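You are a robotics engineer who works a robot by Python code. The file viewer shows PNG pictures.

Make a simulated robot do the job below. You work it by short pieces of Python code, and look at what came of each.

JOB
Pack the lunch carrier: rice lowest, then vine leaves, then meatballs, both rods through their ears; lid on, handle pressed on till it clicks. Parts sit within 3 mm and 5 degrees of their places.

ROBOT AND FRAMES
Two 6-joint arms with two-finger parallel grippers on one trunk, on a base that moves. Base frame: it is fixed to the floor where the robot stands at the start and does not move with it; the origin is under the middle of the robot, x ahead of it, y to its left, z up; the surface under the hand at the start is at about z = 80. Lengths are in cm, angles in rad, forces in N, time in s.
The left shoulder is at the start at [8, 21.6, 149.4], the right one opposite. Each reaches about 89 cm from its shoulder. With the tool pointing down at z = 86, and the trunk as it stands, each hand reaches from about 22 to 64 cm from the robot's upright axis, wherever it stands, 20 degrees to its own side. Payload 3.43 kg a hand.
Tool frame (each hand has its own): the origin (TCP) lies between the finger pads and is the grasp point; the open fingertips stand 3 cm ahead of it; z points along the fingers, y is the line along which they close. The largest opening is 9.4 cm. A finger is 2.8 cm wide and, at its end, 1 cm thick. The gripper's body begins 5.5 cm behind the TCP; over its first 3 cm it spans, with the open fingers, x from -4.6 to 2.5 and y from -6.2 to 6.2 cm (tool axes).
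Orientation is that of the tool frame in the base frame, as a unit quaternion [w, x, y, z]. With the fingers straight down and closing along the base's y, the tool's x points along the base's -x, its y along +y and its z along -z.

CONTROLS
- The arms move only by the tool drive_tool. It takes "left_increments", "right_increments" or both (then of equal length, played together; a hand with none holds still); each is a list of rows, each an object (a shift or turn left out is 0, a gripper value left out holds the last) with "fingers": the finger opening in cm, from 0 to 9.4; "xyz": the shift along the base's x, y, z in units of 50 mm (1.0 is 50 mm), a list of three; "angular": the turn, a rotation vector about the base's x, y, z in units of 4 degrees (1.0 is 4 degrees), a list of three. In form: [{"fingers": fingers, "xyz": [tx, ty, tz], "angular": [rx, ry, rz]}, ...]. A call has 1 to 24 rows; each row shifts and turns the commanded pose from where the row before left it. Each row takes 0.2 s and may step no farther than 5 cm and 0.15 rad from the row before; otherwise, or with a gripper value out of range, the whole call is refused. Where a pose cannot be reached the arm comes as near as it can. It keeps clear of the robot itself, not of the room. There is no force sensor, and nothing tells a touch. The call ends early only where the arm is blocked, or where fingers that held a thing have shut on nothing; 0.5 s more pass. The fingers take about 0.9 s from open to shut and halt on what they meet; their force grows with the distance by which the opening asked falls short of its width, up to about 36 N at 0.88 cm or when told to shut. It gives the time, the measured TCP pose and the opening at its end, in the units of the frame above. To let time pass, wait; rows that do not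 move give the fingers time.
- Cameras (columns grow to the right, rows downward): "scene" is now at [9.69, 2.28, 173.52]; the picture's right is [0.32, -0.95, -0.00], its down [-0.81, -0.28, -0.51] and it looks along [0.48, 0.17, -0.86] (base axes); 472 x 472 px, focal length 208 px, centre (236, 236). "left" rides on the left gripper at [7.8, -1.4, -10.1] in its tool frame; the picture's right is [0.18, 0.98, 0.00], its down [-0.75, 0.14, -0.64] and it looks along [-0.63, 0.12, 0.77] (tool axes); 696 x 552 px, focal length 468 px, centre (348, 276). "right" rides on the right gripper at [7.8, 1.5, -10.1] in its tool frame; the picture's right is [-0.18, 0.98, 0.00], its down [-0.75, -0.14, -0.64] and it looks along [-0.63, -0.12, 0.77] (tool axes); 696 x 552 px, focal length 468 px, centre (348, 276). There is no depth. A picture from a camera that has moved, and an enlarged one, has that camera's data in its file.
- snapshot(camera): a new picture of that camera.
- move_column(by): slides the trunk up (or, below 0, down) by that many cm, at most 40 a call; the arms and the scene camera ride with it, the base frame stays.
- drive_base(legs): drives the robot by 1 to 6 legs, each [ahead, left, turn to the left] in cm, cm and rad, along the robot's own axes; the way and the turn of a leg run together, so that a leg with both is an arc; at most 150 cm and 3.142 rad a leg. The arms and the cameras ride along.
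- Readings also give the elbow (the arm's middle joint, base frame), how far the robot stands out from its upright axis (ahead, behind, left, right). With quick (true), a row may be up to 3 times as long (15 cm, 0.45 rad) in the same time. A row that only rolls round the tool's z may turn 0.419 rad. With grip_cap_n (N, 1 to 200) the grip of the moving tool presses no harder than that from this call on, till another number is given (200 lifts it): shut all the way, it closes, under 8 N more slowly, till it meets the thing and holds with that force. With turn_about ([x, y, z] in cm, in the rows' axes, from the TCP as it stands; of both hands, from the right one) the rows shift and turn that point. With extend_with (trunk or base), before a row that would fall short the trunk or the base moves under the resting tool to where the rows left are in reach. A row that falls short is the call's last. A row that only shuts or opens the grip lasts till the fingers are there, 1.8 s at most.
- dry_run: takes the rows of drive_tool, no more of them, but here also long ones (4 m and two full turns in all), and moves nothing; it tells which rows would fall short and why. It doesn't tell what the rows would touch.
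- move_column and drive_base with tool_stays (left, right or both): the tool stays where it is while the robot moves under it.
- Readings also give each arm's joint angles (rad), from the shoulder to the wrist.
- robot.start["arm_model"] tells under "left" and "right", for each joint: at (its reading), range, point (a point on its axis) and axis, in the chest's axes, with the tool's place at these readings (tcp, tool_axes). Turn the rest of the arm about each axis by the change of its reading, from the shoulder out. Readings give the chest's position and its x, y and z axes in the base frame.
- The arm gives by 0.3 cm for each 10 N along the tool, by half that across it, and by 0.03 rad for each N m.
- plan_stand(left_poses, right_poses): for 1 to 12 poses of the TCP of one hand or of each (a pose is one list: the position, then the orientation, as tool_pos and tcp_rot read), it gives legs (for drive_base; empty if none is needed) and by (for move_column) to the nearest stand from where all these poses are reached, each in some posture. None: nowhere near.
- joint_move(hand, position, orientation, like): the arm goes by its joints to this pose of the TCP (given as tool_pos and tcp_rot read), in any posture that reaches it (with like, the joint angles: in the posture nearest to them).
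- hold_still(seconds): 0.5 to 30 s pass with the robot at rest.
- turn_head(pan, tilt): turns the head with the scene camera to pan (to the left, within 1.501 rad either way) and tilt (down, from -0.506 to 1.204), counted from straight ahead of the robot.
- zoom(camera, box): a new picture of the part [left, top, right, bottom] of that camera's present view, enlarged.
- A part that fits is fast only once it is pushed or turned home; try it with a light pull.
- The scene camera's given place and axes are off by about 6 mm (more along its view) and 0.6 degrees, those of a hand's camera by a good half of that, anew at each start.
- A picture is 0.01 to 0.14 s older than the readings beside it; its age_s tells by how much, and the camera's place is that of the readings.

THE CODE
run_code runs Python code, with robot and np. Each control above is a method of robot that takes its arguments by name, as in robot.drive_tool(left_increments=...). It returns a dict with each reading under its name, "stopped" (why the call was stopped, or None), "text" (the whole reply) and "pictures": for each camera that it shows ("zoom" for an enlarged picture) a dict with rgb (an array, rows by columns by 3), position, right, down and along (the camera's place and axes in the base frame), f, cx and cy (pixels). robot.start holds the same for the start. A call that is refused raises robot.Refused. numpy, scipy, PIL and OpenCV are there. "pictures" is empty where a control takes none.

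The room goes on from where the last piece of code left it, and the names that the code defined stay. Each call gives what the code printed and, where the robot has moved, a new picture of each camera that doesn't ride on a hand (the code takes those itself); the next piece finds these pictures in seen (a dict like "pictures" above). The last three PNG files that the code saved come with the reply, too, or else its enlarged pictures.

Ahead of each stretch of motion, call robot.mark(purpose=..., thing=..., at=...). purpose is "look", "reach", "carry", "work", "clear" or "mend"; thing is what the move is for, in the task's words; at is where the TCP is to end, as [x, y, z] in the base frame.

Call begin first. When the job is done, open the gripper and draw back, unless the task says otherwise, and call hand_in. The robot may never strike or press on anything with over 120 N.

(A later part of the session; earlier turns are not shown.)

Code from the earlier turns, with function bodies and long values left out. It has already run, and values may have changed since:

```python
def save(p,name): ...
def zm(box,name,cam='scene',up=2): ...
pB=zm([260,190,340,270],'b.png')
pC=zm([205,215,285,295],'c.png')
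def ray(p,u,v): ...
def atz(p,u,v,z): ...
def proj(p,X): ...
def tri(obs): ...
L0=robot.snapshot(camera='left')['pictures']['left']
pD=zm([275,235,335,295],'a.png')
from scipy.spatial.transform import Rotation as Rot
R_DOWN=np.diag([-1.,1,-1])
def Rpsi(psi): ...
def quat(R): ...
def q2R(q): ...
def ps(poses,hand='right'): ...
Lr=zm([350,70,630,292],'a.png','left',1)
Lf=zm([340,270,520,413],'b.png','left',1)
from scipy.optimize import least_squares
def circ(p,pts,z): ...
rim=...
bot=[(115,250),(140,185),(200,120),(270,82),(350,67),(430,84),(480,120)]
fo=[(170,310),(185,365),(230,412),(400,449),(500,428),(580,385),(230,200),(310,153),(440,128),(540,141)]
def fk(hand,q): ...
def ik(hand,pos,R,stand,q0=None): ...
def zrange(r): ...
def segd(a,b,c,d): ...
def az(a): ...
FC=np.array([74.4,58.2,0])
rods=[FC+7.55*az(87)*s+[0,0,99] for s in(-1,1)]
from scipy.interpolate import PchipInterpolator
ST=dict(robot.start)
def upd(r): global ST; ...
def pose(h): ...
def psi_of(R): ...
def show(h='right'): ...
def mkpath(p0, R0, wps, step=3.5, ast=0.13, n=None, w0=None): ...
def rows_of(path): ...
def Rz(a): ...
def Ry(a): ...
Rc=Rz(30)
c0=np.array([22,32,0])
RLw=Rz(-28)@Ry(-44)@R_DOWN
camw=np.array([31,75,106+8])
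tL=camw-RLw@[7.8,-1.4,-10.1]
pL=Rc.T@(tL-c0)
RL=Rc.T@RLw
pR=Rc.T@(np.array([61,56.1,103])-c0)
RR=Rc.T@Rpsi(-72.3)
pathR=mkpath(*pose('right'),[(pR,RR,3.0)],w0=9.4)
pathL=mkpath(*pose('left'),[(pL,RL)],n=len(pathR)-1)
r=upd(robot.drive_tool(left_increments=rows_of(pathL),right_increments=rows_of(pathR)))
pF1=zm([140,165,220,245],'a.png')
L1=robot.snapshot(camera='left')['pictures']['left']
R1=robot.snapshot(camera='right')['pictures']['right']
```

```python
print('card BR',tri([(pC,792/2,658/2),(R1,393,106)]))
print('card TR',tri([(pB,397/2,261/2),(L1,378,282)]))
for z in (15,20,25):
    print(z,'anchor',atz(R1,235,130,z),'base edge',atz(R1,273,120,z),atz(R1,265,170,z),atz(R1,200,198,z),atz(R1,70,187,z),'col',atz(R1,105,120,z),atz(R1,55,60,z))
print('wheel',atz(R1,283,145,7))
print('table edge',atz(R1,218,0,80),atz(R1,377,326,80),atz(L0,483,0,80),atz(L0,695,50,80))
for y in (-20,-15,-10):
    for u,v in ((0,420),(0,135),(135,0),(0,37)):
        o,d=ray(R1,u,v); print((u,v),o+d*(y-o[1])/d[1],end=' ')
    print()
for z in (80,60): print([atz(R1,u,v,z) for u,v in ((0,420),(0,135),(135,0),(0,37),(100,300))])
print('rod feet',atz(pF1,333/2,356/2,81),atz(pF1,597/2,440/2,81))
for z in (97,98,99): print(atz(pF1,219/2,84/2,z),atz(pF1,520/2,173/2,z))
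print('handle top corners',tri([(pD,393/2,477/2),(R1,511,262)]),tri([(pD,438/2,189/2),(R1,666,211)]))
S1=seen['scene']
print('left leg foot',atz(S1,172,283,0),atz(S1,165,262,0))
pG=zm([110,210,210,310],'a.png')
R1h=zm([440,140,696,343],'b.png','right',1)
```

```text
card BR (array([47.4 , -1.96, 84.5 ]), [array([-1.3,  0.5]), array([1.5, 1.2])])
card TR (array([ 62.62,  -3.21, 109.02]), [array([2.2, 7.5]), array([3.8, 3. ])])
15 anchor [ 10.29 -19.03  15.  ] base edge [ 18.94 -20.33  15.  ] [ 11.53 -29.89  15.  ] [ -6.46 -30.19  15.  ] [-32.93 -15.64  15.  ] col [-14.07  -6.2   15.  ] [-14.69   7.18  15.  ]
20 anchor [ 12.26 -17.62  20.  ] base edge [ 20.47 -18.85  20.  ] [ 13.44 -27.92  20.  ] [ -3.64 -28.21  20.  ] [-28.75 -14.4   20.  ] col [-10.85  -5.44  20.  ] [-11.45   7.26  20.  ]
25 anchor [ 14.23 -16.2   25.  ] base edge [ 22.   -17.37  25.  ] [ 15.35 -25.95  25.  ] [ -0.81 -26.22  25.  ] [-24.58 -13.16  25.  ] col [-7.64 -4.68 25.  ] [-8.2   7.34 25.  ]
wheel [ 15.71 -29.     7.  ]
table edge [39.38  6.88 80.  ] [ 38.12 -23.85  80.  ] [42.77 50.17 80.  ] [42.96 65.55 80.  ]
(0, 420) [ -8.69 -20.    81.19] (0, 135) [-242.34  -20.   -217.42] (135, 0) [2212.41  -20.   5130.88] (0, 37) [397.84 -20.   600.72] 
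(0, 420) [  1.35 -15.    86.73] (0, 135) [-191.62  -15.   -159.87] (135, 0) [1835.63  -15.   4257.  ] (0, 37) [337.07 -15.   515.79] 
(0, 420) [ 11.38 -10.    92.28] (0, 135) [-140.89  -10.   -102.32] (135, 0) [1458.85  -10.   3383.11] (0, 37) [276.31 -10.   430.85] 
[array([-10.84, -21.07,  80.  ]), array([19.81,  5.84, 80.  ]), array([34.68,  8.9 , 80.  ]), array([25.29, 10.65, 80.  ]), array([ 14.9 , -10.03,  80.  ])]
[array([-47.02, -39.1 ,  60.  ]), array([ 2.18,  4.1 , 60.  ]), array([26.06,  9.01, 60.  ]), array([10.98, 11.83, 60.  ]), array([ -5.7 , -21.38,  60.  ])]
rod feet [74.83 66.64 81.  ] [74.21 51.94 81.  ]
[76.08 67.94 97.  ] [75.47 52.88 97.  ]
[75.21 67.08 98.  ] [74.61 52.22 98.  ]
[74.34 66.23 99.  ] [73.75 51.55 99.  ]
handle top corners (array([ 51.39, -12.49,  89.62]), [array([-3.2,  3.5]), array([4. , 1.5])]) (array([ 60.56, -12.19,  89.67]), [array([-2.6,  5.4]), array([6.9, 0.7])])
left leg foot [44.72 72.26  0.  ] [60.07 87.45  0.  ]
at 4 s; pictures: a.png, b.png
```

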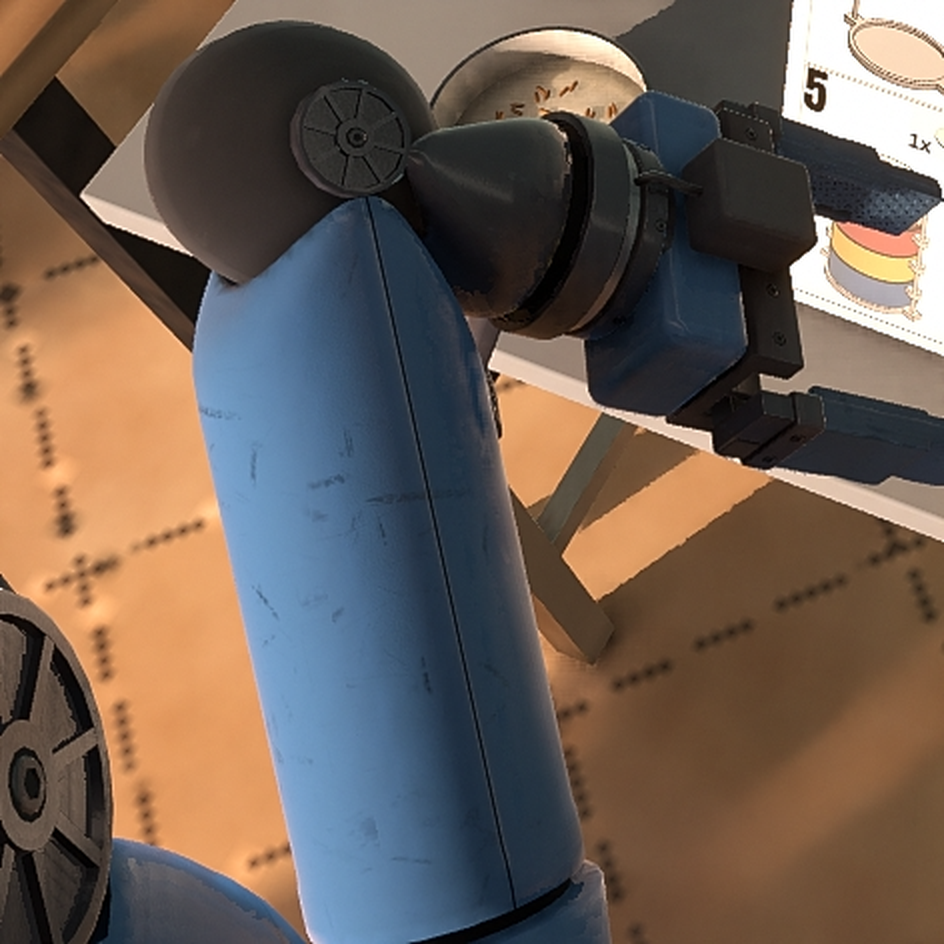

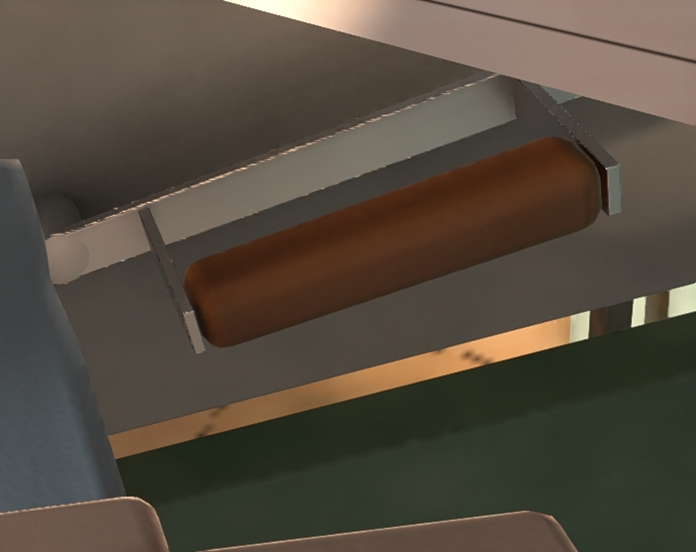

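```python
robot.mark(purpose='reach',thing='rice tin',at=[58.5,55.2,103])
r=upd(robot.drive_base(legs=[[16.8,23.8,0.5236],[10.2,-1.3,0]]))
show('left');show('right')
S2=robot.snapshot(camera='scene')['pictures']['scene']
def zat(cam,X,half,name=None,up=1):
    p=robot.snapshot(camera=cam)['pictures'][cam];u,v=proj(p,X);H,W=p['rgb'].shape[:2]
    hw=half;hh=half*H/W
    u=min(max(u,hw),W-hw);v=min(max(v,hh),H-hh)
    return zm([int(round(u-hw)),int(round(v-hh)),int(round(u+hw)),int(round(v+hh))],name or '/tmp/x.png',cam,up)
pF2=zat('scene',[71.5,57.5,92],40,'a.png',2)
L2=robot.snapshot(camera='left')['pictures']['left'];save(L2,'b.png')
R2=robot.snapshot(camera='right')['pictures']['right'];save(R2,'c.png')
```

```text
left [ 39.9   69.94 112.23] psi -27.82 z axis [ 35.23 -18.58] w 9.41 q [0.552, -0.199, 0.0, 2.335, 0.848, -1.963, -1.154] chest [19.35, 31.68, 149.35] base [19.55, 31.48, 0.521]
right [ 58.17  56.02 102.99] psi -72.18 z axis [-0.09  0.07] w 2.92 q [-0.546, 0.271, 0.0, 1.669, 0.002, -1.937, 2.335] chest [19.35, 31.68, 149.35] base [19.55, 31.48, 0.521]
at 7 s; pictures: scene, a.png, b.png, c.png
```

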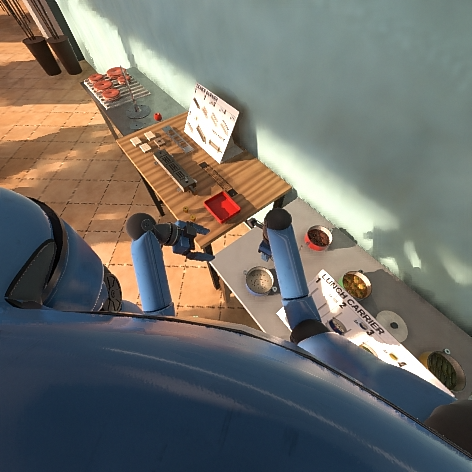

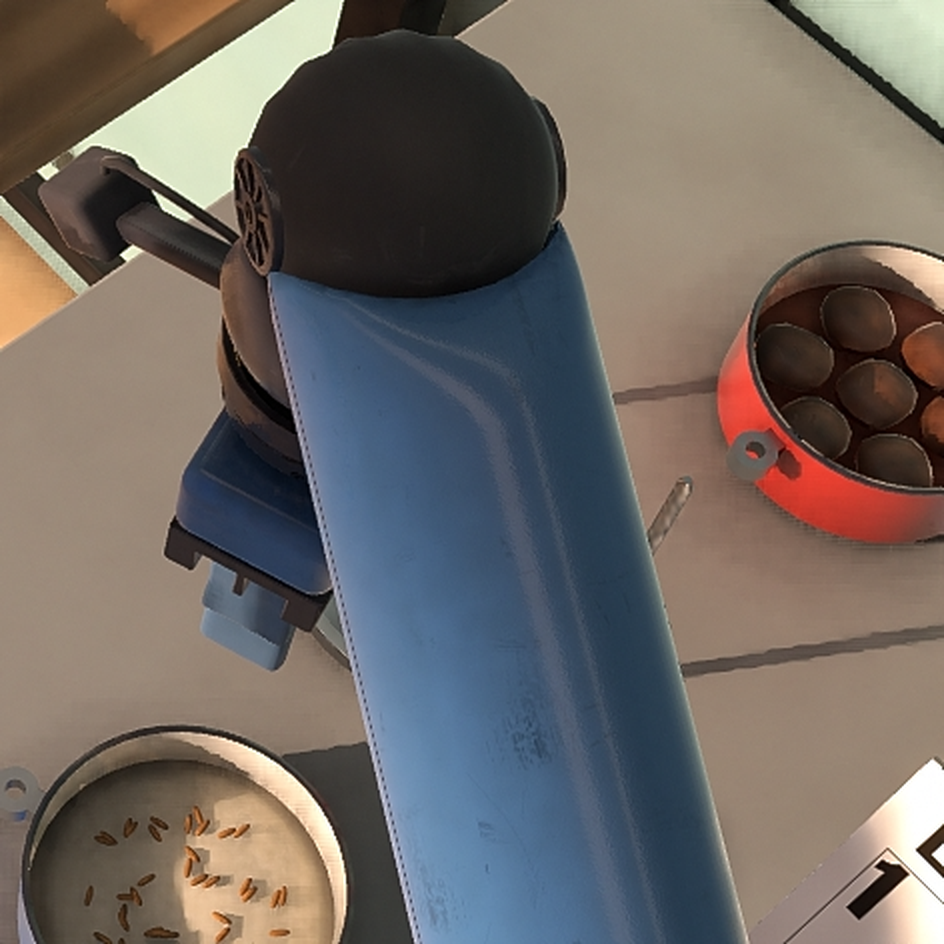

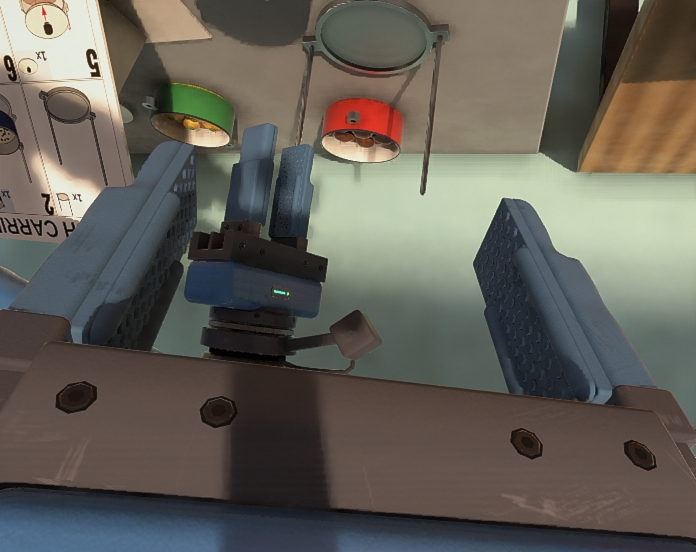

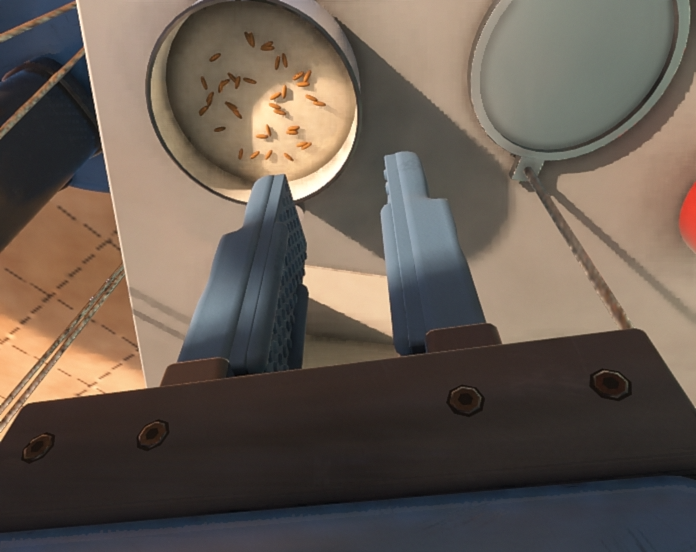

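```python
pRice2=zat('scene',[53.5,53,87],30,'a.png',2)
L2f=zm([240,0,504,209],'b.png','left',2)
R2r=zm([120,0,400,222],'c.png','right',1)
```

```text
at 7 s; pictures: a.png, b.png, c.png
```

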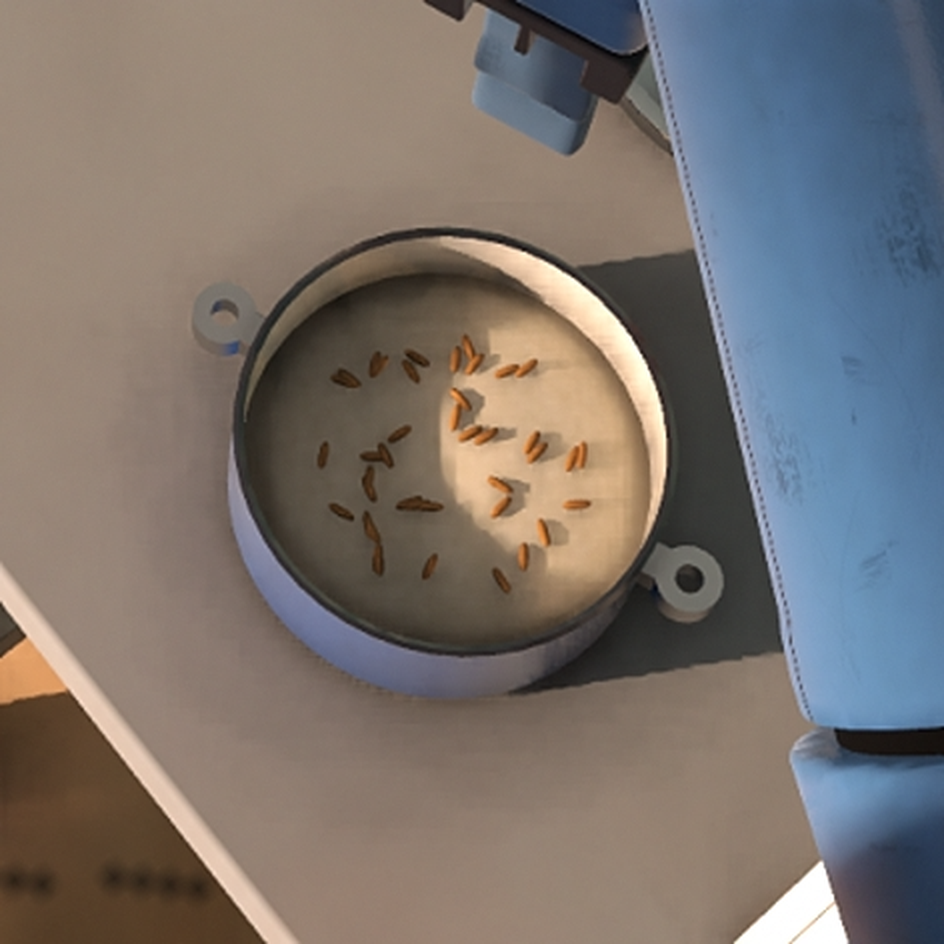

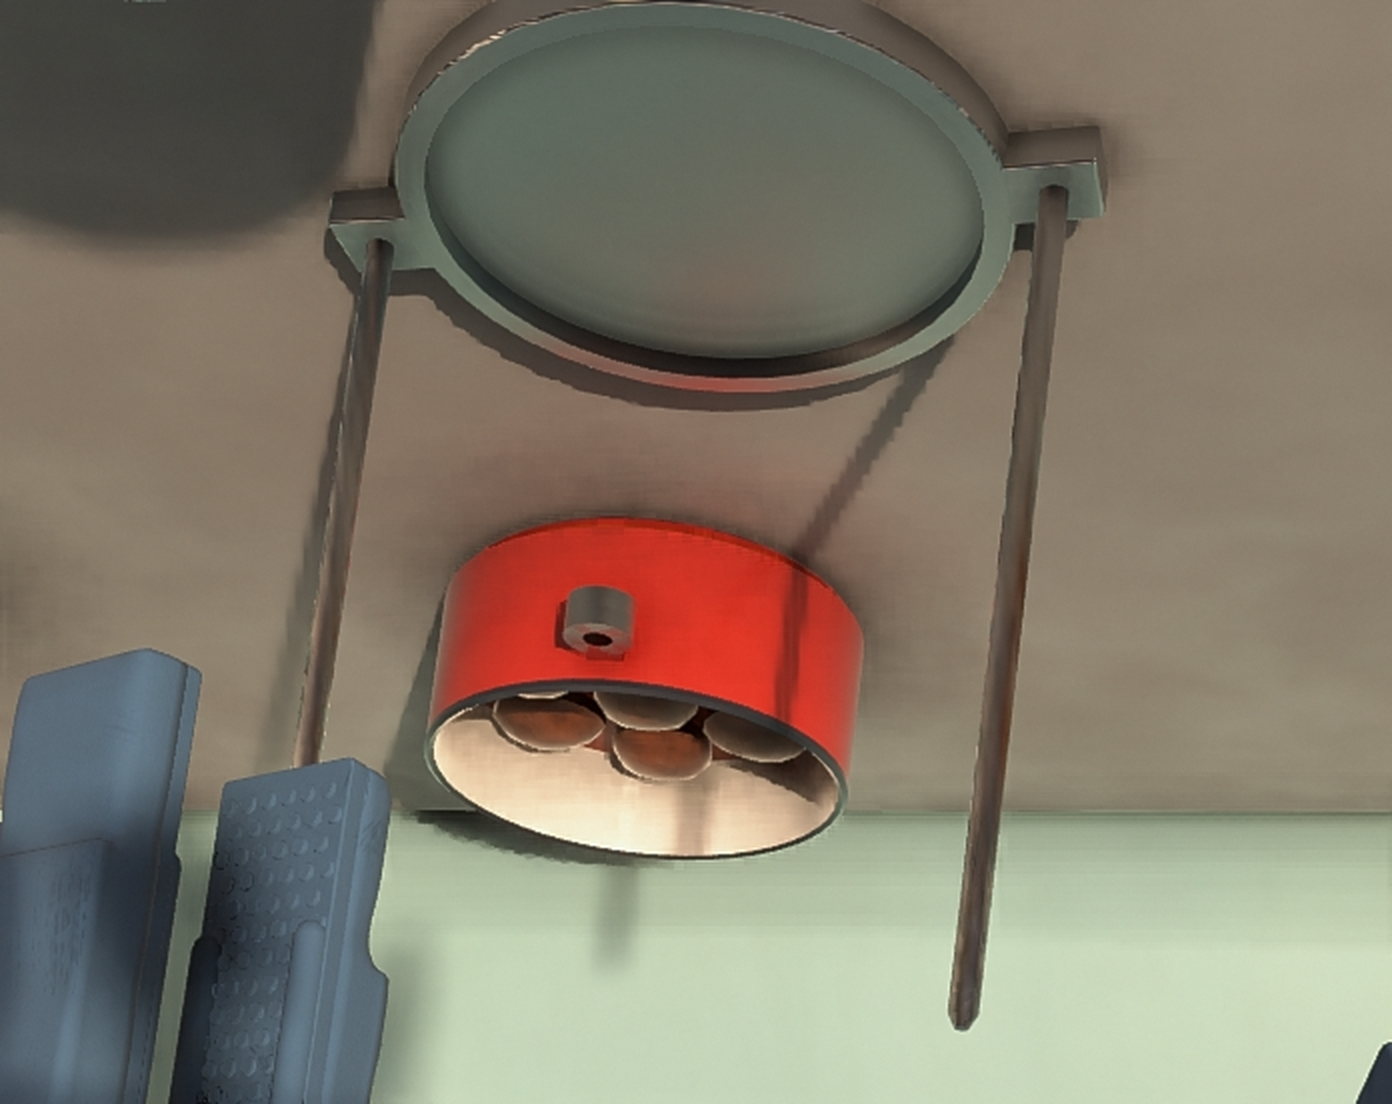

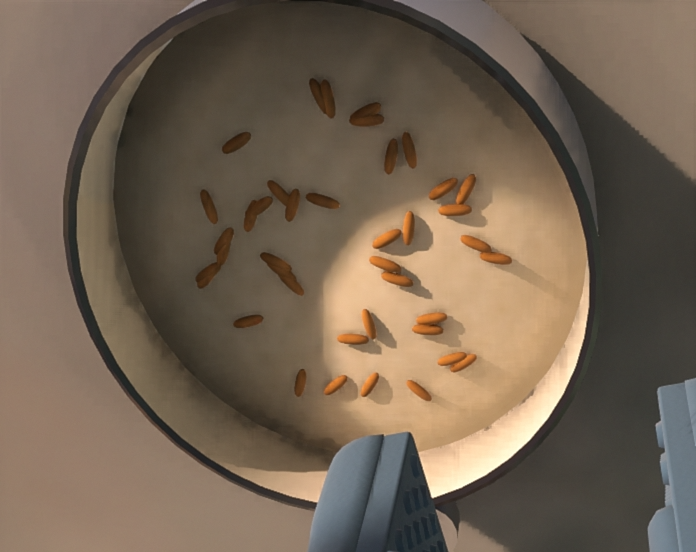

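```python
pLid2=zat('scene',[80,-2,85],50,'a.png',2)
pMeat2=zat('scene',[90,50,86],30,'b.png',2)
R2f=zm([440,0,696,203],'c.png','right',1)
```

```text
at 7 s; pictures: a.png, b.png, c.png
```

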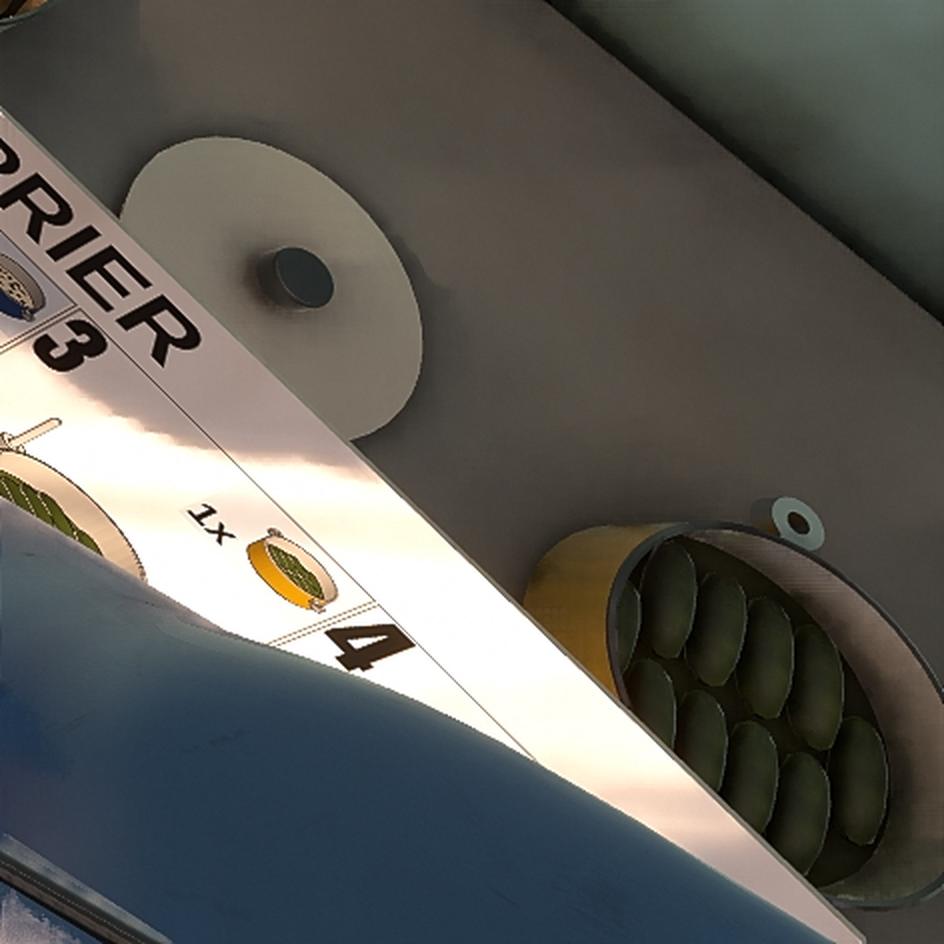

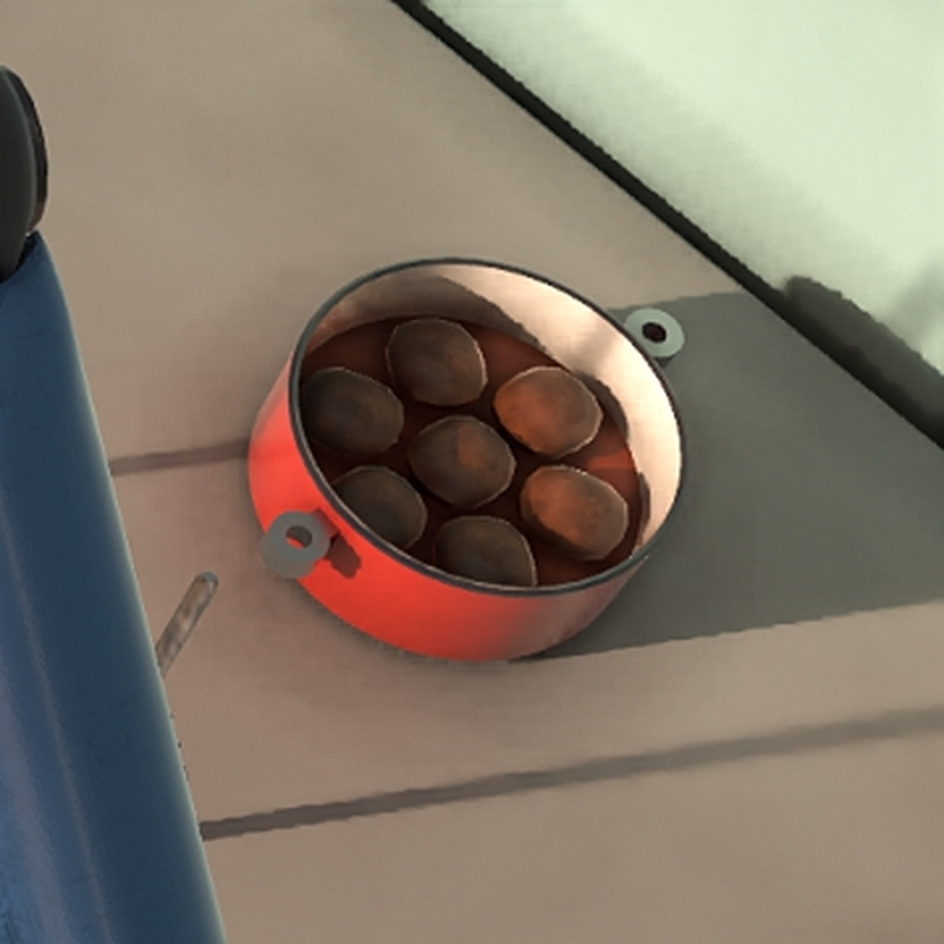

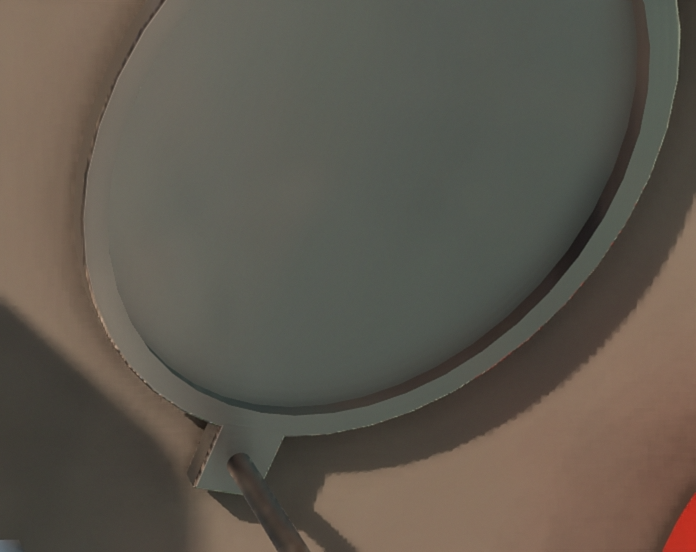

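```python
class BA:
    def __init__(s): s.P={};s.prior={};s.obs=[]
    def add(s,k,v,sig=None):
        s.P[k]=np.atleast_1d(np.array(v,float))
        if sig is not None: s.prior[k]=(s.P[k].copy(),np.array(sig,float))
    def cam(s,p,cam,view,P=None):
        P=P or s.P;A=np.array([p['right'],p['down'],p['along']],float).T
        e=P['m_'+cam]+(P['v_'+view] if view and 'v_'+view in P else 0)
        B=A@Rot.from_rotvec(e[3:]).as_matrix()
        return dict(position=np.array(p['position'])+A@e[:3],right=B[:,0],down=B[:,1],along=B[:,2],f=p['f'],cx=p['cx'],cy=p['cy'],rgb=p.get('rgb'))
    def ob(s,p,cam,view,items,sc=1,sig=1.0):
        if 'v_'+view not in s.P: s.add('v_'+view,np.zeros(6),[.1]*3+[.002]*3)
        s.obs.append((p,cam,view,[(k,f,np.array(uv,float)/sc) for k,f,uv in items],sig))
    def res(s,P,split=False):
        out=[]
        for p,cam,view,items,sig in s.obs:
            c=s.cam(p,cam,view,P);rr=[]
            for k,f,uv in items:
                if k=='p': rr.append((proj(c,f(P))-uv)/sig)
                else:
                    g=f(P);C,rad=g[:2];Rm=g[2] if len(g)>2 else np.eye(3)
                    def dist(uv):
                        d=(c['along']+np.outer((uv[:,0]-c['cx'])/c['f'],c['right'])+np.outer((uv[:,1]-c['cy'])/c['f'],c['down']))@Rm
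                        o=(c['position']-C)@Rm;X=o+d*(-o[2]/d[:,2:3]);return np.linalg.norm(X[:,:2],axis=1)-rad
                    d0=dist(uv);gr=np.hypot(dist(uv+[1,0])-d0,dist(uv+[0,1])-d0);rr.append(d0/gr/sig/1.5)
            out.append(np.concatenate(rr))
        if split: return out
        for k,(m,sg) in s.prior.items(): out.append((P[k]-m)/sg)
        return np.concatenate(out)
    def solve(s,keys=None):
        ks=keys or list(s.P);n=np.cumsum([0]+[len(s.P[k]) for k in ks])
        un=lambda x:{**s.P,**{k:x[n[i]:n[i+1]] for i,k in enumerate(ks)}}
        r=least_squares(lambda x:s.res(un(x)),np.concatenate([s.P[k] for k in ks]),x_scale='jac',max_nfev=25)
        s.P=un(r.x);sd=np.sqrt(np.diag(np.linalg.pinv(r.jac.T@r.jac)));s.sd={k:sd[n[i]:n[i+1]] for i,k in enumerate(ks)}
        print('cost',round(r.cost,1),'n',len(r.fun),[(o[2],round(float(np.abs(x).max()),1)) for o,x in zip(s.obs,s.res(s.P,True))])
B=BA()
B.add('m_scene',np.zeros(6),[.5,.5,.8,.01,.01,.01]);B.add('m_left',np.zeros(6),[.3,.3,.4,.006,.006,.006]);B.add('m_right',np.zeros(6),[.3,.3,.4,.006,.006,.006])
for k,v in dict(zt=83,Ro=6,H=4.6,he=4,E=7.1,hf=.9,Rf=6.3,hr=17.5).items(): B.add(k,v,5)
B.add('frame',[71.5,57.3,87],30);B.add('rice',[53.5,53,107],30);B.add('meat',[90,50,-11],30);B.add('vine',[79.4,-12,15],30);B.add('lid',[81,7,1,6,3,1.1],[5,5,.5,1,1,1])
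def pt(o,s,h): return lambda P:np.r_[P[o][:2],P['zt']+P[h]]+s*P['E']*az(P[o][2])
def ci(o,r,h,dz=0): return lambda P:(np.r_[P[o][:2],P['zt']+(P[h] if h else 0)+dz],P[r][0])
def fp(k,v=None):
    if v is not None: B.add(k,v,30)
    return lambda P:P[k]
for i in range(1,6): fp('g%d'%i,[53,53,85.5])
fp('cBR',[47.4,-2,84.5]);fp('cTR',[62.6,-3.2,109]);fp('cTL',[65.5,39,109]);fp('h1',[51.4,-12.5,89.6]);fp('h2',[60.6,-12.2,89.6]);fp('cBL',[50,39,84])
B.ob(Lr,'left','L0',[('c',ci('rice','Ro','H'),rim),('c',ci('rice','Ro',None,.3),bot),('p',pt('rice',-1,'he'),(80,356)),('p',pt('rice',1,'he'),(601,300)),
  ('p',fp('g1'),(438,239)),('p',fp('g2'),(397,206)),('p',fp('g3'),(294,215)),('p',fp('g4'),(226,246)),('p',fp('g5'),(198,340))])
B.ob(pRice2,'scene','S2',[('c',ci('rice','Ro','H'),[(440,227),(233,430),(678,450),(465,657),(300,279),(600,284),(620,590),(300,592)]),('p',pt('rice',-1,'he'),(690,578)),('p',pt('rice',1,'he'),(224,313)),
  ('p',fp('g1'),(323,454)),('p',fp('g2'),(341,511)),('p',fp('g3'),(430,566)),('p',fp('g4'),(501,579)),('p',fp('g5'),(576,505))],2)
B.ob(R2r,'right','R2',[('c',ci('rice','Ro','H'),[(64,220),(80,120),(130,42),(90,335),(150,422),(240,483),(500,473),(570,385),(598,270),(575,165),(510,75),(430,17)]),
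  ('p',fp('g1'),(236,142)),('p',fp('g2'),(209,206)),('p',fp('g3'),(248,321)),('p',fp('g4'),(300,382)),('p',fp('g5'),(418,390))])
B.ob(Lf,'left','L0',[('c',ci('frame','Rf','hf'),fo),('p',pt('frame',-1,'hf'),(147,260))])
B.ob(R2f,'right','R2',[('c',ci('frame','Rf','hf'),[(85,220),(100,120),(160,5),(110,340),(170,403),(350,429),(480,371),(600,265),(665,140),(680,30)]),('p',pt('frame',-1,'hf'),(238,463))])
B.ob(pF1,'scene','S0',[('p',pt('frame',1,'hf'),(332,354)),('p',pt('frame',-1,'hf'),(596,438)),('p',pt('frame',1,'hr'),(218,81)),('p',pt('frame',-1,'hr'),(519,170)),
  ('p',pt('meat',1,'he'),(823,29)),('p',pt('meat',-1,'he'),(659,210)),('p',fp('cTL'),(670,203)),('c',ci('meat','Ro','H'),[(620,120),(745,21),(866,100),(740,198)])],2)
B.ob(L2f,'left','L2',[('p',pt('frame',1,'hf'),(1053,193)),('p',pt('frame',-1,'hf'),(380,246)),('p',pt('frame',1,'hr'),(962,1028)),('p',pt('meat',-1,'he'),(598,638)),
  ('c',ci('frame','Rf','hf'),[(396,170),(470,57),(660,2),(900,60),(980,300),(730,392),(520,335)]),('c',ci('meat','Ro','H'),[(424,750),(600,679),(849,792),(690,859)])],2)
B.ob(pMeat2,'scene','S2',[('p',pt('meat',1,'he'),(655,332)),('p',pt('meat',-1,'he'),(299,537)),('p',pt('frame',-1,'hr'),(209,577)),('c',ci('meat','Ro','H'),[(450,257),(289,395),(687,460),(525,597)])],2)
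B.ob(pF2,'scene','S2',[('p',fp('cTL'),(934,760))],2)
lidc=lambda P:(np.r_[P['lid'][:2],P['zt']+P['lid'][2]],P['lid'][3])
knobc=lambda P:(np.r_[P['lid'][:2],P['zt']+P['lid'][4]],P['lid'][5])
B.ob(pLid2,'scene','S2',[('p',pt('vine',1,'he'),(798,523)),('c',ci('vine','Ro','H'),[(608,630),(705,521),(870,595),(880,908)]),('c',lidc,[(122,210),(210,136),(340,187),(423,340),(380,429)]),('c',knobc,[(275,268),(296,247),(334,287),(313,307)])],2)
B.ob(pB,'scene','S0',[('p',pt('vine',1,'he'),(544,196)),('p',pt('vine',-1,'he'),(580,467)),('c',ci('vine','Ro','H'),[(426,305),(550,207),(710,340),(590,436)]),('p',fp('cTR'),(397,261)),('c',lidc,[(65,155),(140,136),(220,163),(269,215)])],2)
B.ob(pC,'scene','S0',[('p',fp('cBR'),(792,658))],2);B.ob(pD,'scene','S0',[('p',fp('h1'),(394,477)),('p',fp('h2'),(438,189))],2)
B.ob(R1,'right','R1',[('p',fp('cBR'),(393,106))]);B.ob(R1h,'right','R1',[('p',fp('h1'),(194,331)),('p',fp('h2'),(614,189))])
B.ob(L1,'left','L1',[('p',fp('cTR'),(378,282))])
import time;t=time.time();B.solve();print(time.time()-t)
def rep(ks):
    for k in ks: print(k,np.round(B.P[k],3).tolist(),'+-',np.round(B.sd.get(k,0),2))
rep([k for k in B.P if not k.startswith('v_')])
```

```text
cost 43.6 n 313 [('L0', 2.0), ('S2', 1.2), ('R2', 3.5), ('L0', 1.5), ('R2', 2.5), ('S0', 0.8), ('L2', 1.3), ('S2', 0.9), ('S2', 0.2), ('S2', 0.4), ('S0', 0.8), ('S0', 0.3), ('S0', 0.1), ('R1', 0.2), ('R1', 0.1), ('L1', 0.1)]
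1.0118825435638428
m_scene [0.44, 0.422, 0.689, -0.004, -0.001, -0.001] +- [0.23 0.27 0.3  0.   0.   0.  ]
m_left [0.197, -0.153, -0.134, -0.003, 0.002, 0.002] +- [0.19 0.19 0.17 0.   0.   0.  ]
m_right [0.337, 0.009, -0.114, -0.002, -0.008, -0.0] +- [0.19 0.19 0.23 0.   0.   0.  ]
zt [82.555] +- [0.22]
Ro [5.998] +- [0.02]
H [4.465] +- [0.07]
he [3.8] +- [0.07]
E [7.166] +- [0.03]
hf [0.377] +- [0.08]
Rf [6.303] +- [0.03]
hr [17.324] +- [0.11]
frame [72.218, 57.201, 87.434] +- [0.21 0.22 0.22]
rice [53.435, 53.32, 107.728] +- [0.17 0.2  0.23]
meat [90.405, 50.113, -10.412] +- [0.27 0.25 0.31]
vine [79.73, -12.435, 15.154] +- [0.27 0.33 0.43]
lid [81.141, 5.893, 0.497, 5.99, 2.77, 1.144] +- [0.31 0.3  0.27 0.06 0.3  0.06]
g1 [50.917, 55.59, 85.067] +- [0.17 0.2  0.21]
g2 [50.201, 54.086, 85.062] +- [0.17 0.2  0.21]
g3 [50.959, 51.402, 85.102] +- [0.17 0.2  0.21]
g4 [52.198, 49.888, 85.051] +- [0.17 0.2  0.21]
g5 [55.244, 50.023, 85.04] +- [0.17 0.2  0.21]
cBR [47.392, -2.428, 83.275] +- [0.21 0.25 0.4 ]
cTR [62.474, -3.242, 108.754] +- [0.25 0.27 0.26]
cTL [64.845, 38.445, 108.605] +- [0.23 0.22 0.28]
h1 [51.371, -12.968, 88.989] +- [0.22 0.3  0.33]
h2 [60.597, -12.563, 89.026] +- [0.27 0.32 0.35]
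cBL [50.0, 39.0, 84.0] +- [30. 30. 30.]
at 7 s; pictures: none, as the robot has not moved
```

```python
p2,Rr2=pose('right')
def incam(p,pos,R):
    q=dict(p);q['position']=R.T@(np.array(p['position'])-pos)
    for k in('right','down','along'): q[k]=R.T@np.array(p[k])
    return q
R2t=zm([230,120,450,294],'a.png','right',1)
print({k:v for k,v in incam(R2,p2,Rr2).items() if k!='rgb'})
cR=B.cam(R2,'right','R2');cL=B.cam(L2f,'left','L2')
for a,b in (((386,155),(353,759)),((284,174),(200,668))):
    X,e=tri([(cR,*a),(cL,b[0]/2,b[1]/2)]);print(Rr2.T@(X-p2),e)
def standnow(z=None):
    c=ST['chest position'];a=ST['chest axes'][0];return (c[0],c[1],np.degrees(np.arctan2(a[1],a[0])),z or c[2])
print(standnow())
def clear(pos,R,z,st=None):
    q,e,P=ik('right',pos,R,st or standnow(z));a=P[5];b=P[5]+(P[4]-P[5])/np.linalg.norm(P[4]-P[5])*32
    return 'err %.2f q4 %.2f q6 %.2f q7 %.2f forearm %.1f elbow %.1f'%(e,q[3],q[5],q[6],segd(a,b,B.P['cTL'],B.P['cTR']),segd(P[3],P[3],B.P['cTL'],B.P['cTR']))
for z in (143,144,145):
    for tz in (88.7,92,96,104): print(z,tz,clear([78.05,56.94,tz],Rpsi(-92.6),z))
```

```text
{'position': array([  7.65,   1.5 , -10.04]), 'right': array([-0.18,  0.98, -0.  ]), 'down': array([-0.75, -0.14, -0.64]), 'along': array([-0.63, -0.12,  0.77]), 'f': 467.8, 'cx': 348.0, 'cy': 276.0, 'age_s': 0.084}
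[1.35 1.75 2.94] [array([-0.1,  0.3]), array([ 0.3, -0.1])]
[ 1.33 -1.42  2.98] [array([ 0.4, -0.9]), array([-1. ,  0.3])]
(19.35, 31.68, np.float64(30.23169182210734), 149.35)
143 88.7 err 0.00 q4 0.70 q6 -1.41 q7 2.39 forearm 5.8 elbow 12.7
143 92 err 0.00 q4 0.87 q6 -1.55 q7 2.39 forearm 6.0 elbow 12.5
143 96 err 0.00 q4 1.02 q6 -1.68 q7 2.39 forearm 6.8 elbow 12.5
143 104 err 0.00 q4 1.22 q6 -1.91 q7 2.39 forearm 8.6 elbow 12.6
144 88.7 err 0.00 q4 0.63 q6 -1.36 q7 2.39 forearm 6.6 elbow 13.7
144 92 err 0.00 q4 0.83 q6 -1.51 q7 2.39 forearm 6.7 elbow 13.2
144 96 err 0.00 q4 0.99 q6 -1.65 q7 2.39 forearm 7.4 elbow 13.1
144 104 err 0.00 q4 1.20 q6 -1.88 q7 2.39 forearm 9.2 elbow 13.3
145 88.7 err 0.00 q4 0.55 q6 -1.30 q7 2.39 forearm 7.6 elbow 14.8
145 92 err 0.00 q4 0.78 q6 -1.47 q7 2.39 forearm 7.4 elbow 14.1
145 96 err 0.00 q4 0.95 q6 -1.62 q7 2.39 forearm 8.0 elbow 13.9
145 104 err 0.00 q4 1.18 q6 -1.86 q7 2.39 forearm 9.9 elbow 14.0
at 7 s; pictures: a.png
```

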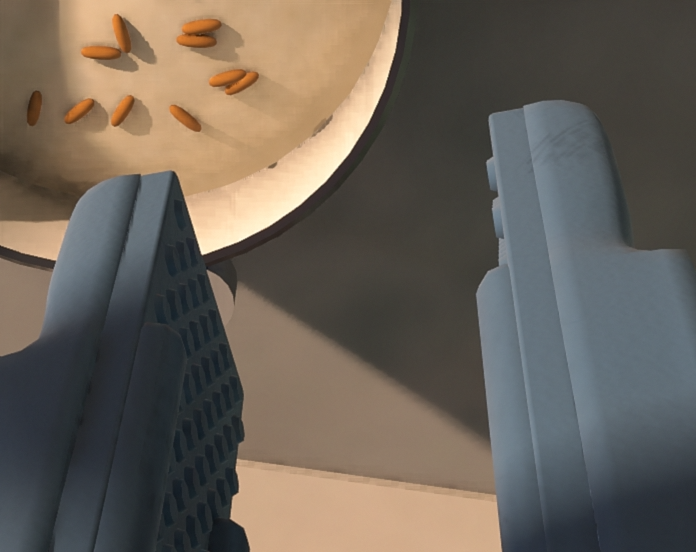

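```python
B.add('ft',[1.35,1.56,2.98],[.08,.08,.06])
def ftp(s,pos,R): return lambda P:pos+R@(P['ft']*[1,s,1])
B.ob(R2t,'right','R2tool',[('p',ftp(1,p2,Rr2),(490,113)),('p',ftp(-1,p2,Rr2),(175,171))],sig=2)
B.add('v_R2tool',np.zeros(6),[.005]*3+[.0005]*3)
B.ob(L2f,'left','L2',[('p',ftp(1,p2,Rr2),(353,759)),('p',ftp(-1,p2,Rr2),(200,668))],2,sig=4)
B.solve();rep(['m_right','zt','H','he','hr','hf','rice','frame','ft'])
def go(wps,step=3.5,tail=(),cap=None,dry=False,ast=0.13):
    path=mkpath(*pose('right'),wps,step=step,ast=ast,w0=(ST['right_width'] if any(len(w)>2 for w in wps) else None))
    rows=rows_of(path)+list(tail)
    if dry:
        print(len(rows),robot.dry_run(right_increments=rows[:24])['text']);return path
    kw={} if cap is None else dict(grip_cap_n=cap)
    for i in range(0,len(rows),24):
        r=upd(robot.drive_tool(right_increments=rows[i:i+24],**kw))
        if r['stopped']: break
    show();return r
rc=B.P['rice'];zr=B.P['zt'][0]+B.P['H'][0]
g=np.r_[rc[:2],zr+1.5]+5.84*az(rc[2]-90);print(g)
robot.mark(purpose='reach',thing='rice tin',at=g.tolist())
upd(robot.move_column(by=-4.5));show()
r=go([(g+[0,0,3.5],Rpsi(rc[2]-180),2.4),(g,None,2.4)],step=2.5)
R3=robot.snapshot(camera='right')['pictures']['right'];save(R3,'a.png');pose3=pose('right')
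L3=robot.snapshot(camera='left')['pictures']['left'];save(L3,'b.png')
pRice3=zat('scene',[53.5,53,87],30,'c.png',2)
```

```text
cost 44.6 n 330 [('L0', 2.0), ('S2', 1.2), ('R2', 3.5), ('L0', 1.5), ('R2', 2.4), ('S0', 0.8), ('L2', 1.3), ('S2', 0.9), ('S2', 0.1), ('S2', 0.4), ('S0', 0.8), ('S0', 0.4), ('S0', 0.1), ('R1', 0.3), ('R1', 0.1), ('L1', 0.0), ('R2tool', 0.6), ('L2', 0.3)]
m_right [0.178, -0.024, -0.074, -0.002, -0.008, 0.0] +- [0.05 0.09 0.15 0.   0.   0.  ]
zt [82.554] +- [0.15]
H [4.463] +- [0.07]
he [3.8] +- [0.07]
hr [17.299] +- [0.1]
hf [0.38] +- [0.08]
rice [53.303, 53.279, 107.699] +- [0.09 0.1  0.22]
frame [72.059, 57.141, 87.409] +- [0.12 0.11 0.21]
ft [1.342, 1.549, 2.979] +- [0.07 0.02 0.06]
[58.87 55.05 88.52]
right [58.28 56.04 98.58] psi -72.27 z axis [-0.09  0.07] w 2.92 q [-0.546, 0.271, 0.0, 1.67, 0.002, -1.939, 2.335] chest [19.45, 31.66, 144.94] base [19.57, 31.49, 0.521]
right [58.92 54.97 89.81] psi -72.18 z axis [-0.57 -0.58] w 2.4 q [-0.522, 0.243, 0.0, 1.435, 0.005, -1.693, 2.311] chest [19.27, 31.4, 144.91] base [19.57, 31.47, 0.521]
at 10 s; pictures: scene, a.png, b.png, c.png
```

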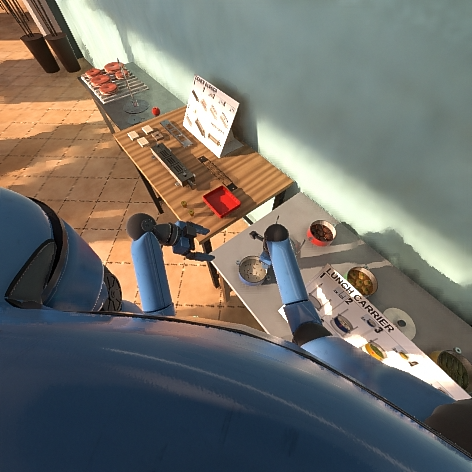

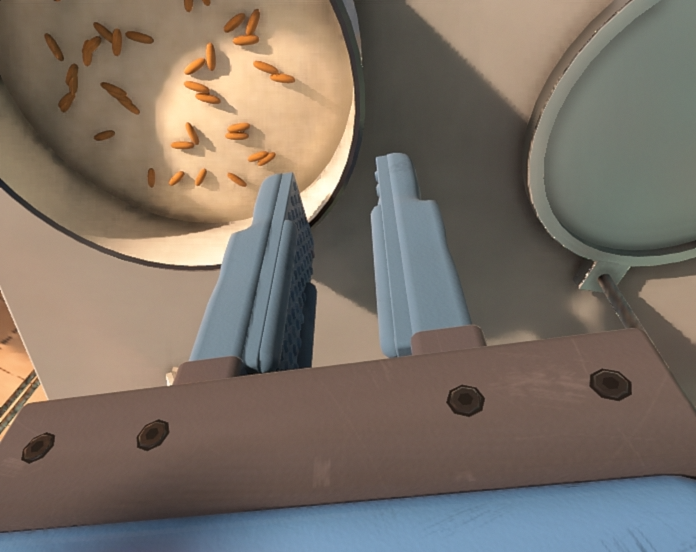

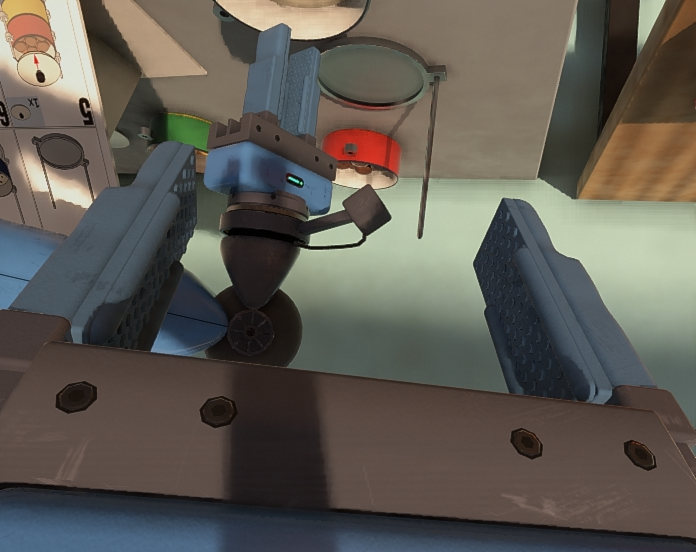

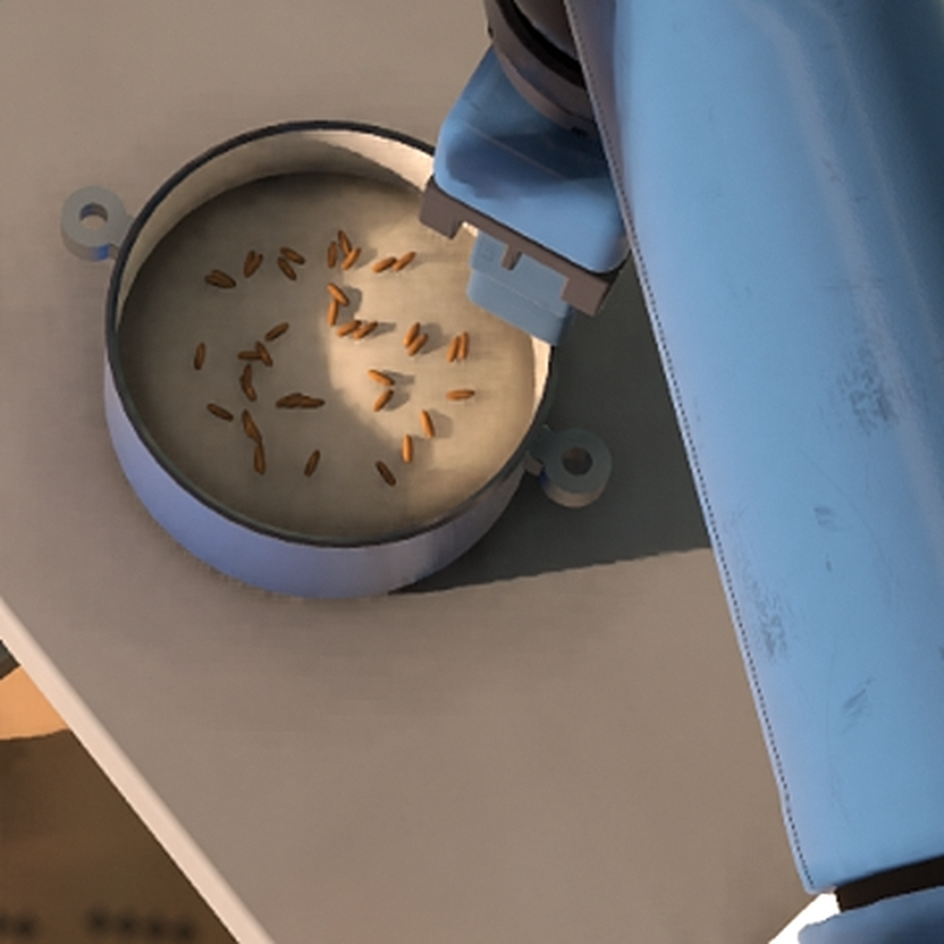

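```python
print(r['text'])
s=robot.snapshot(camera='scene');print(s['text'])
zm([260,250,380,370],'a.png','scene',2)
zm([200,0,380,143],'b.png','left',1)
R3t=zm([230,100,450,274],'c.png','right',1)
cR=B.cam(R3,'right',None)
for k,uv in dict(g2=(54,47),g3=(104,134),g4=(151,177),g5=(236,179)).items(): print(k,atz(cR,*uv,B.P[k][2])-B.P[k])
print(circ(cR,[(0,186),(70,237),(190,270),(340,185),(364,110),(350,25)],87.02))
```

```text
t: 10.2
left_tool_pos: [39.91, 69.78, 107.73]
left_tcp_rot: [0.364, 0.223, 0.9, -0.088]
left_width: 9.41
left_joint angles: [0.552, -0.201, 0.0, 2.332, 0.848, -1.962, -1.157]
left_elbow: [13.72, 51.18, 108.86]
right_tool_pos: [58.92, 54.97, 89.81]
right_tcp_rot: [-0.001, 0.589, 0.808, -0.007]
right_width: 2.4
right_joint angles: [-0.522, 0.243, 0.0, 1.435, 0.005, -1.693, 2.311]
right_elbow: [43.34, 27.68, 110.72]
right joints allow a turn about the tool's z of: [0.698, -5.236]
trunk travel left (down, up): [-78.0, 6.0]
robot x, y, heading: [19.57, 31.47, 0.521]
stands out: [51.3, 39.5, 40.8, 35.4]
chest position: [19.27, 31.4, 144.91]
chest axes: [[0.8642, 0.5032, 0.0032], [-0.5032, 0.8642, 0.0004], [-0.0025, -0.002, 1.0]]
head pan, tilt: [0.33, 1.037]
taken
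g2 [-0.38  4.22  0.  ]
g3 [-0.22  4.31  0.  ]
g4 [-0.16  4.35  0.  ]
g5 [-0.19  4.52  0.  ]
(array([52.93, 57.72,  6.01]), np.float64(0.0739495223559814))
at 10 s; pictures: a.png, b.png, c.png
```

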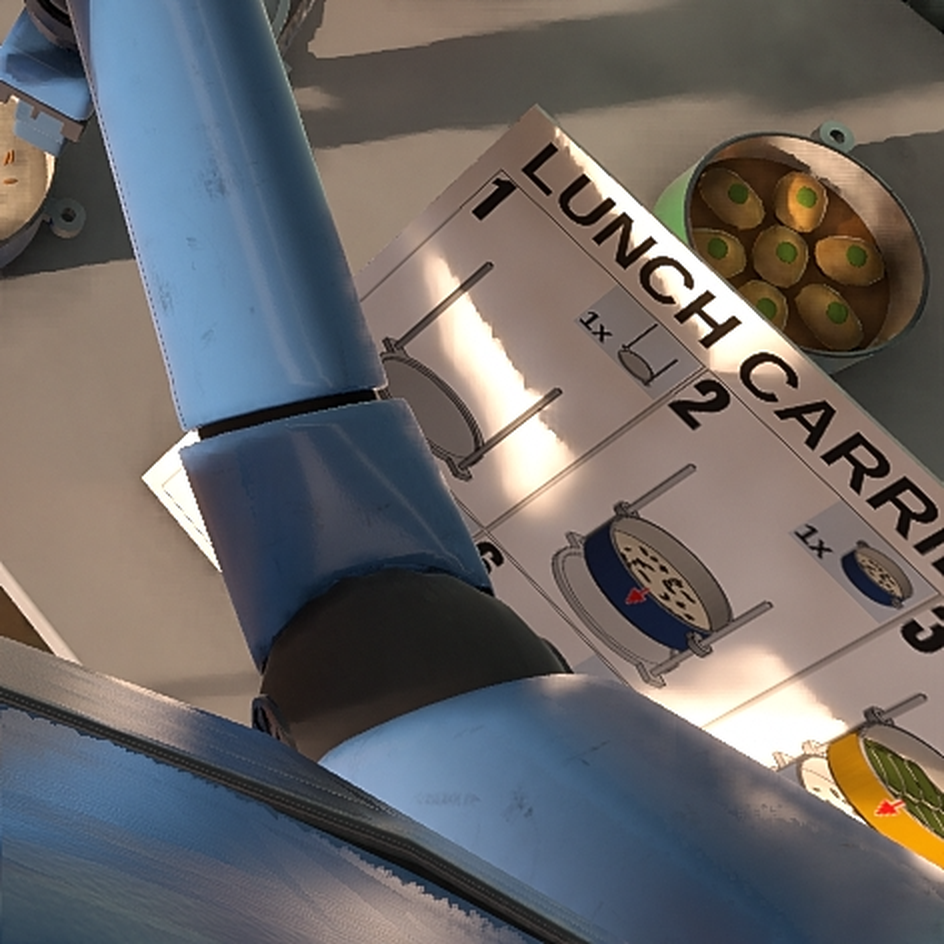

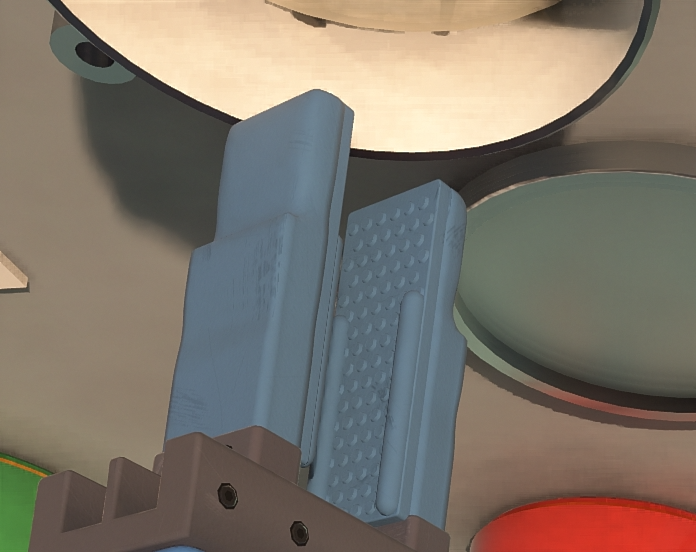

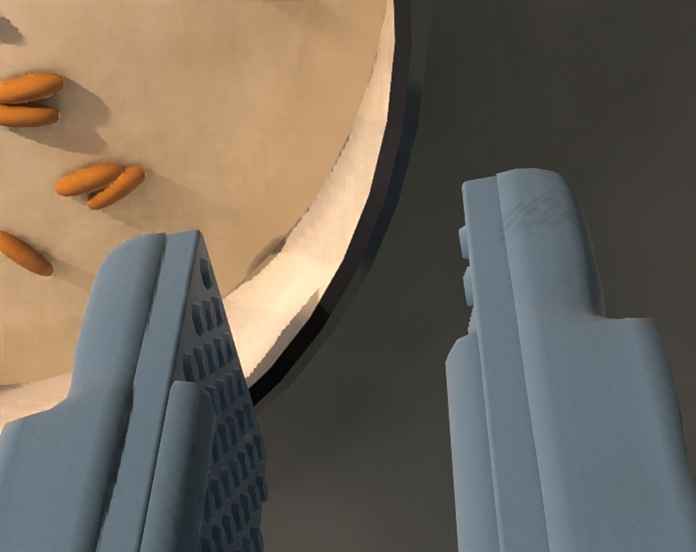

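```python
zt=B.P['zt'][0]
print('rod foot',atz(cR,604,279,zt+.38),pt('frame',-1,'hf')(B.P))
cS=B.cam(pRice3,'scene',None)
e1=atz(cS,93/2,215/2,zt+3.8);e2=atz(cS,576/2,461/2,zt+3.8);print((e1+e2)/2,np.degrees(np.arctan2(*(e1-e2)[1::-1])),np.linalg.norm(e1-e2))
cL=B.cam(L3,'left',None)
print(proj(cL,pt('frame',1,'hr')(B.P)),proj(cL,pt('meat',-1,'he')(B.P)))
S3=s['pictures']['scene'];c=B.cam(S3,'scene',None)
print((proj(c,B.P['cTL'])-[260,250])*944/120)
```

```text
rod foot [71.65 50.13 82.93] [71.74 49.99 82.93]
[52.96 57.61 86.35] 110.29181684924222 14.329500888629271
[415.83 236.92] [347.48 151.14]
[536.69 107.49]
at 10 s; pictures: none, as the robot has not moved
```

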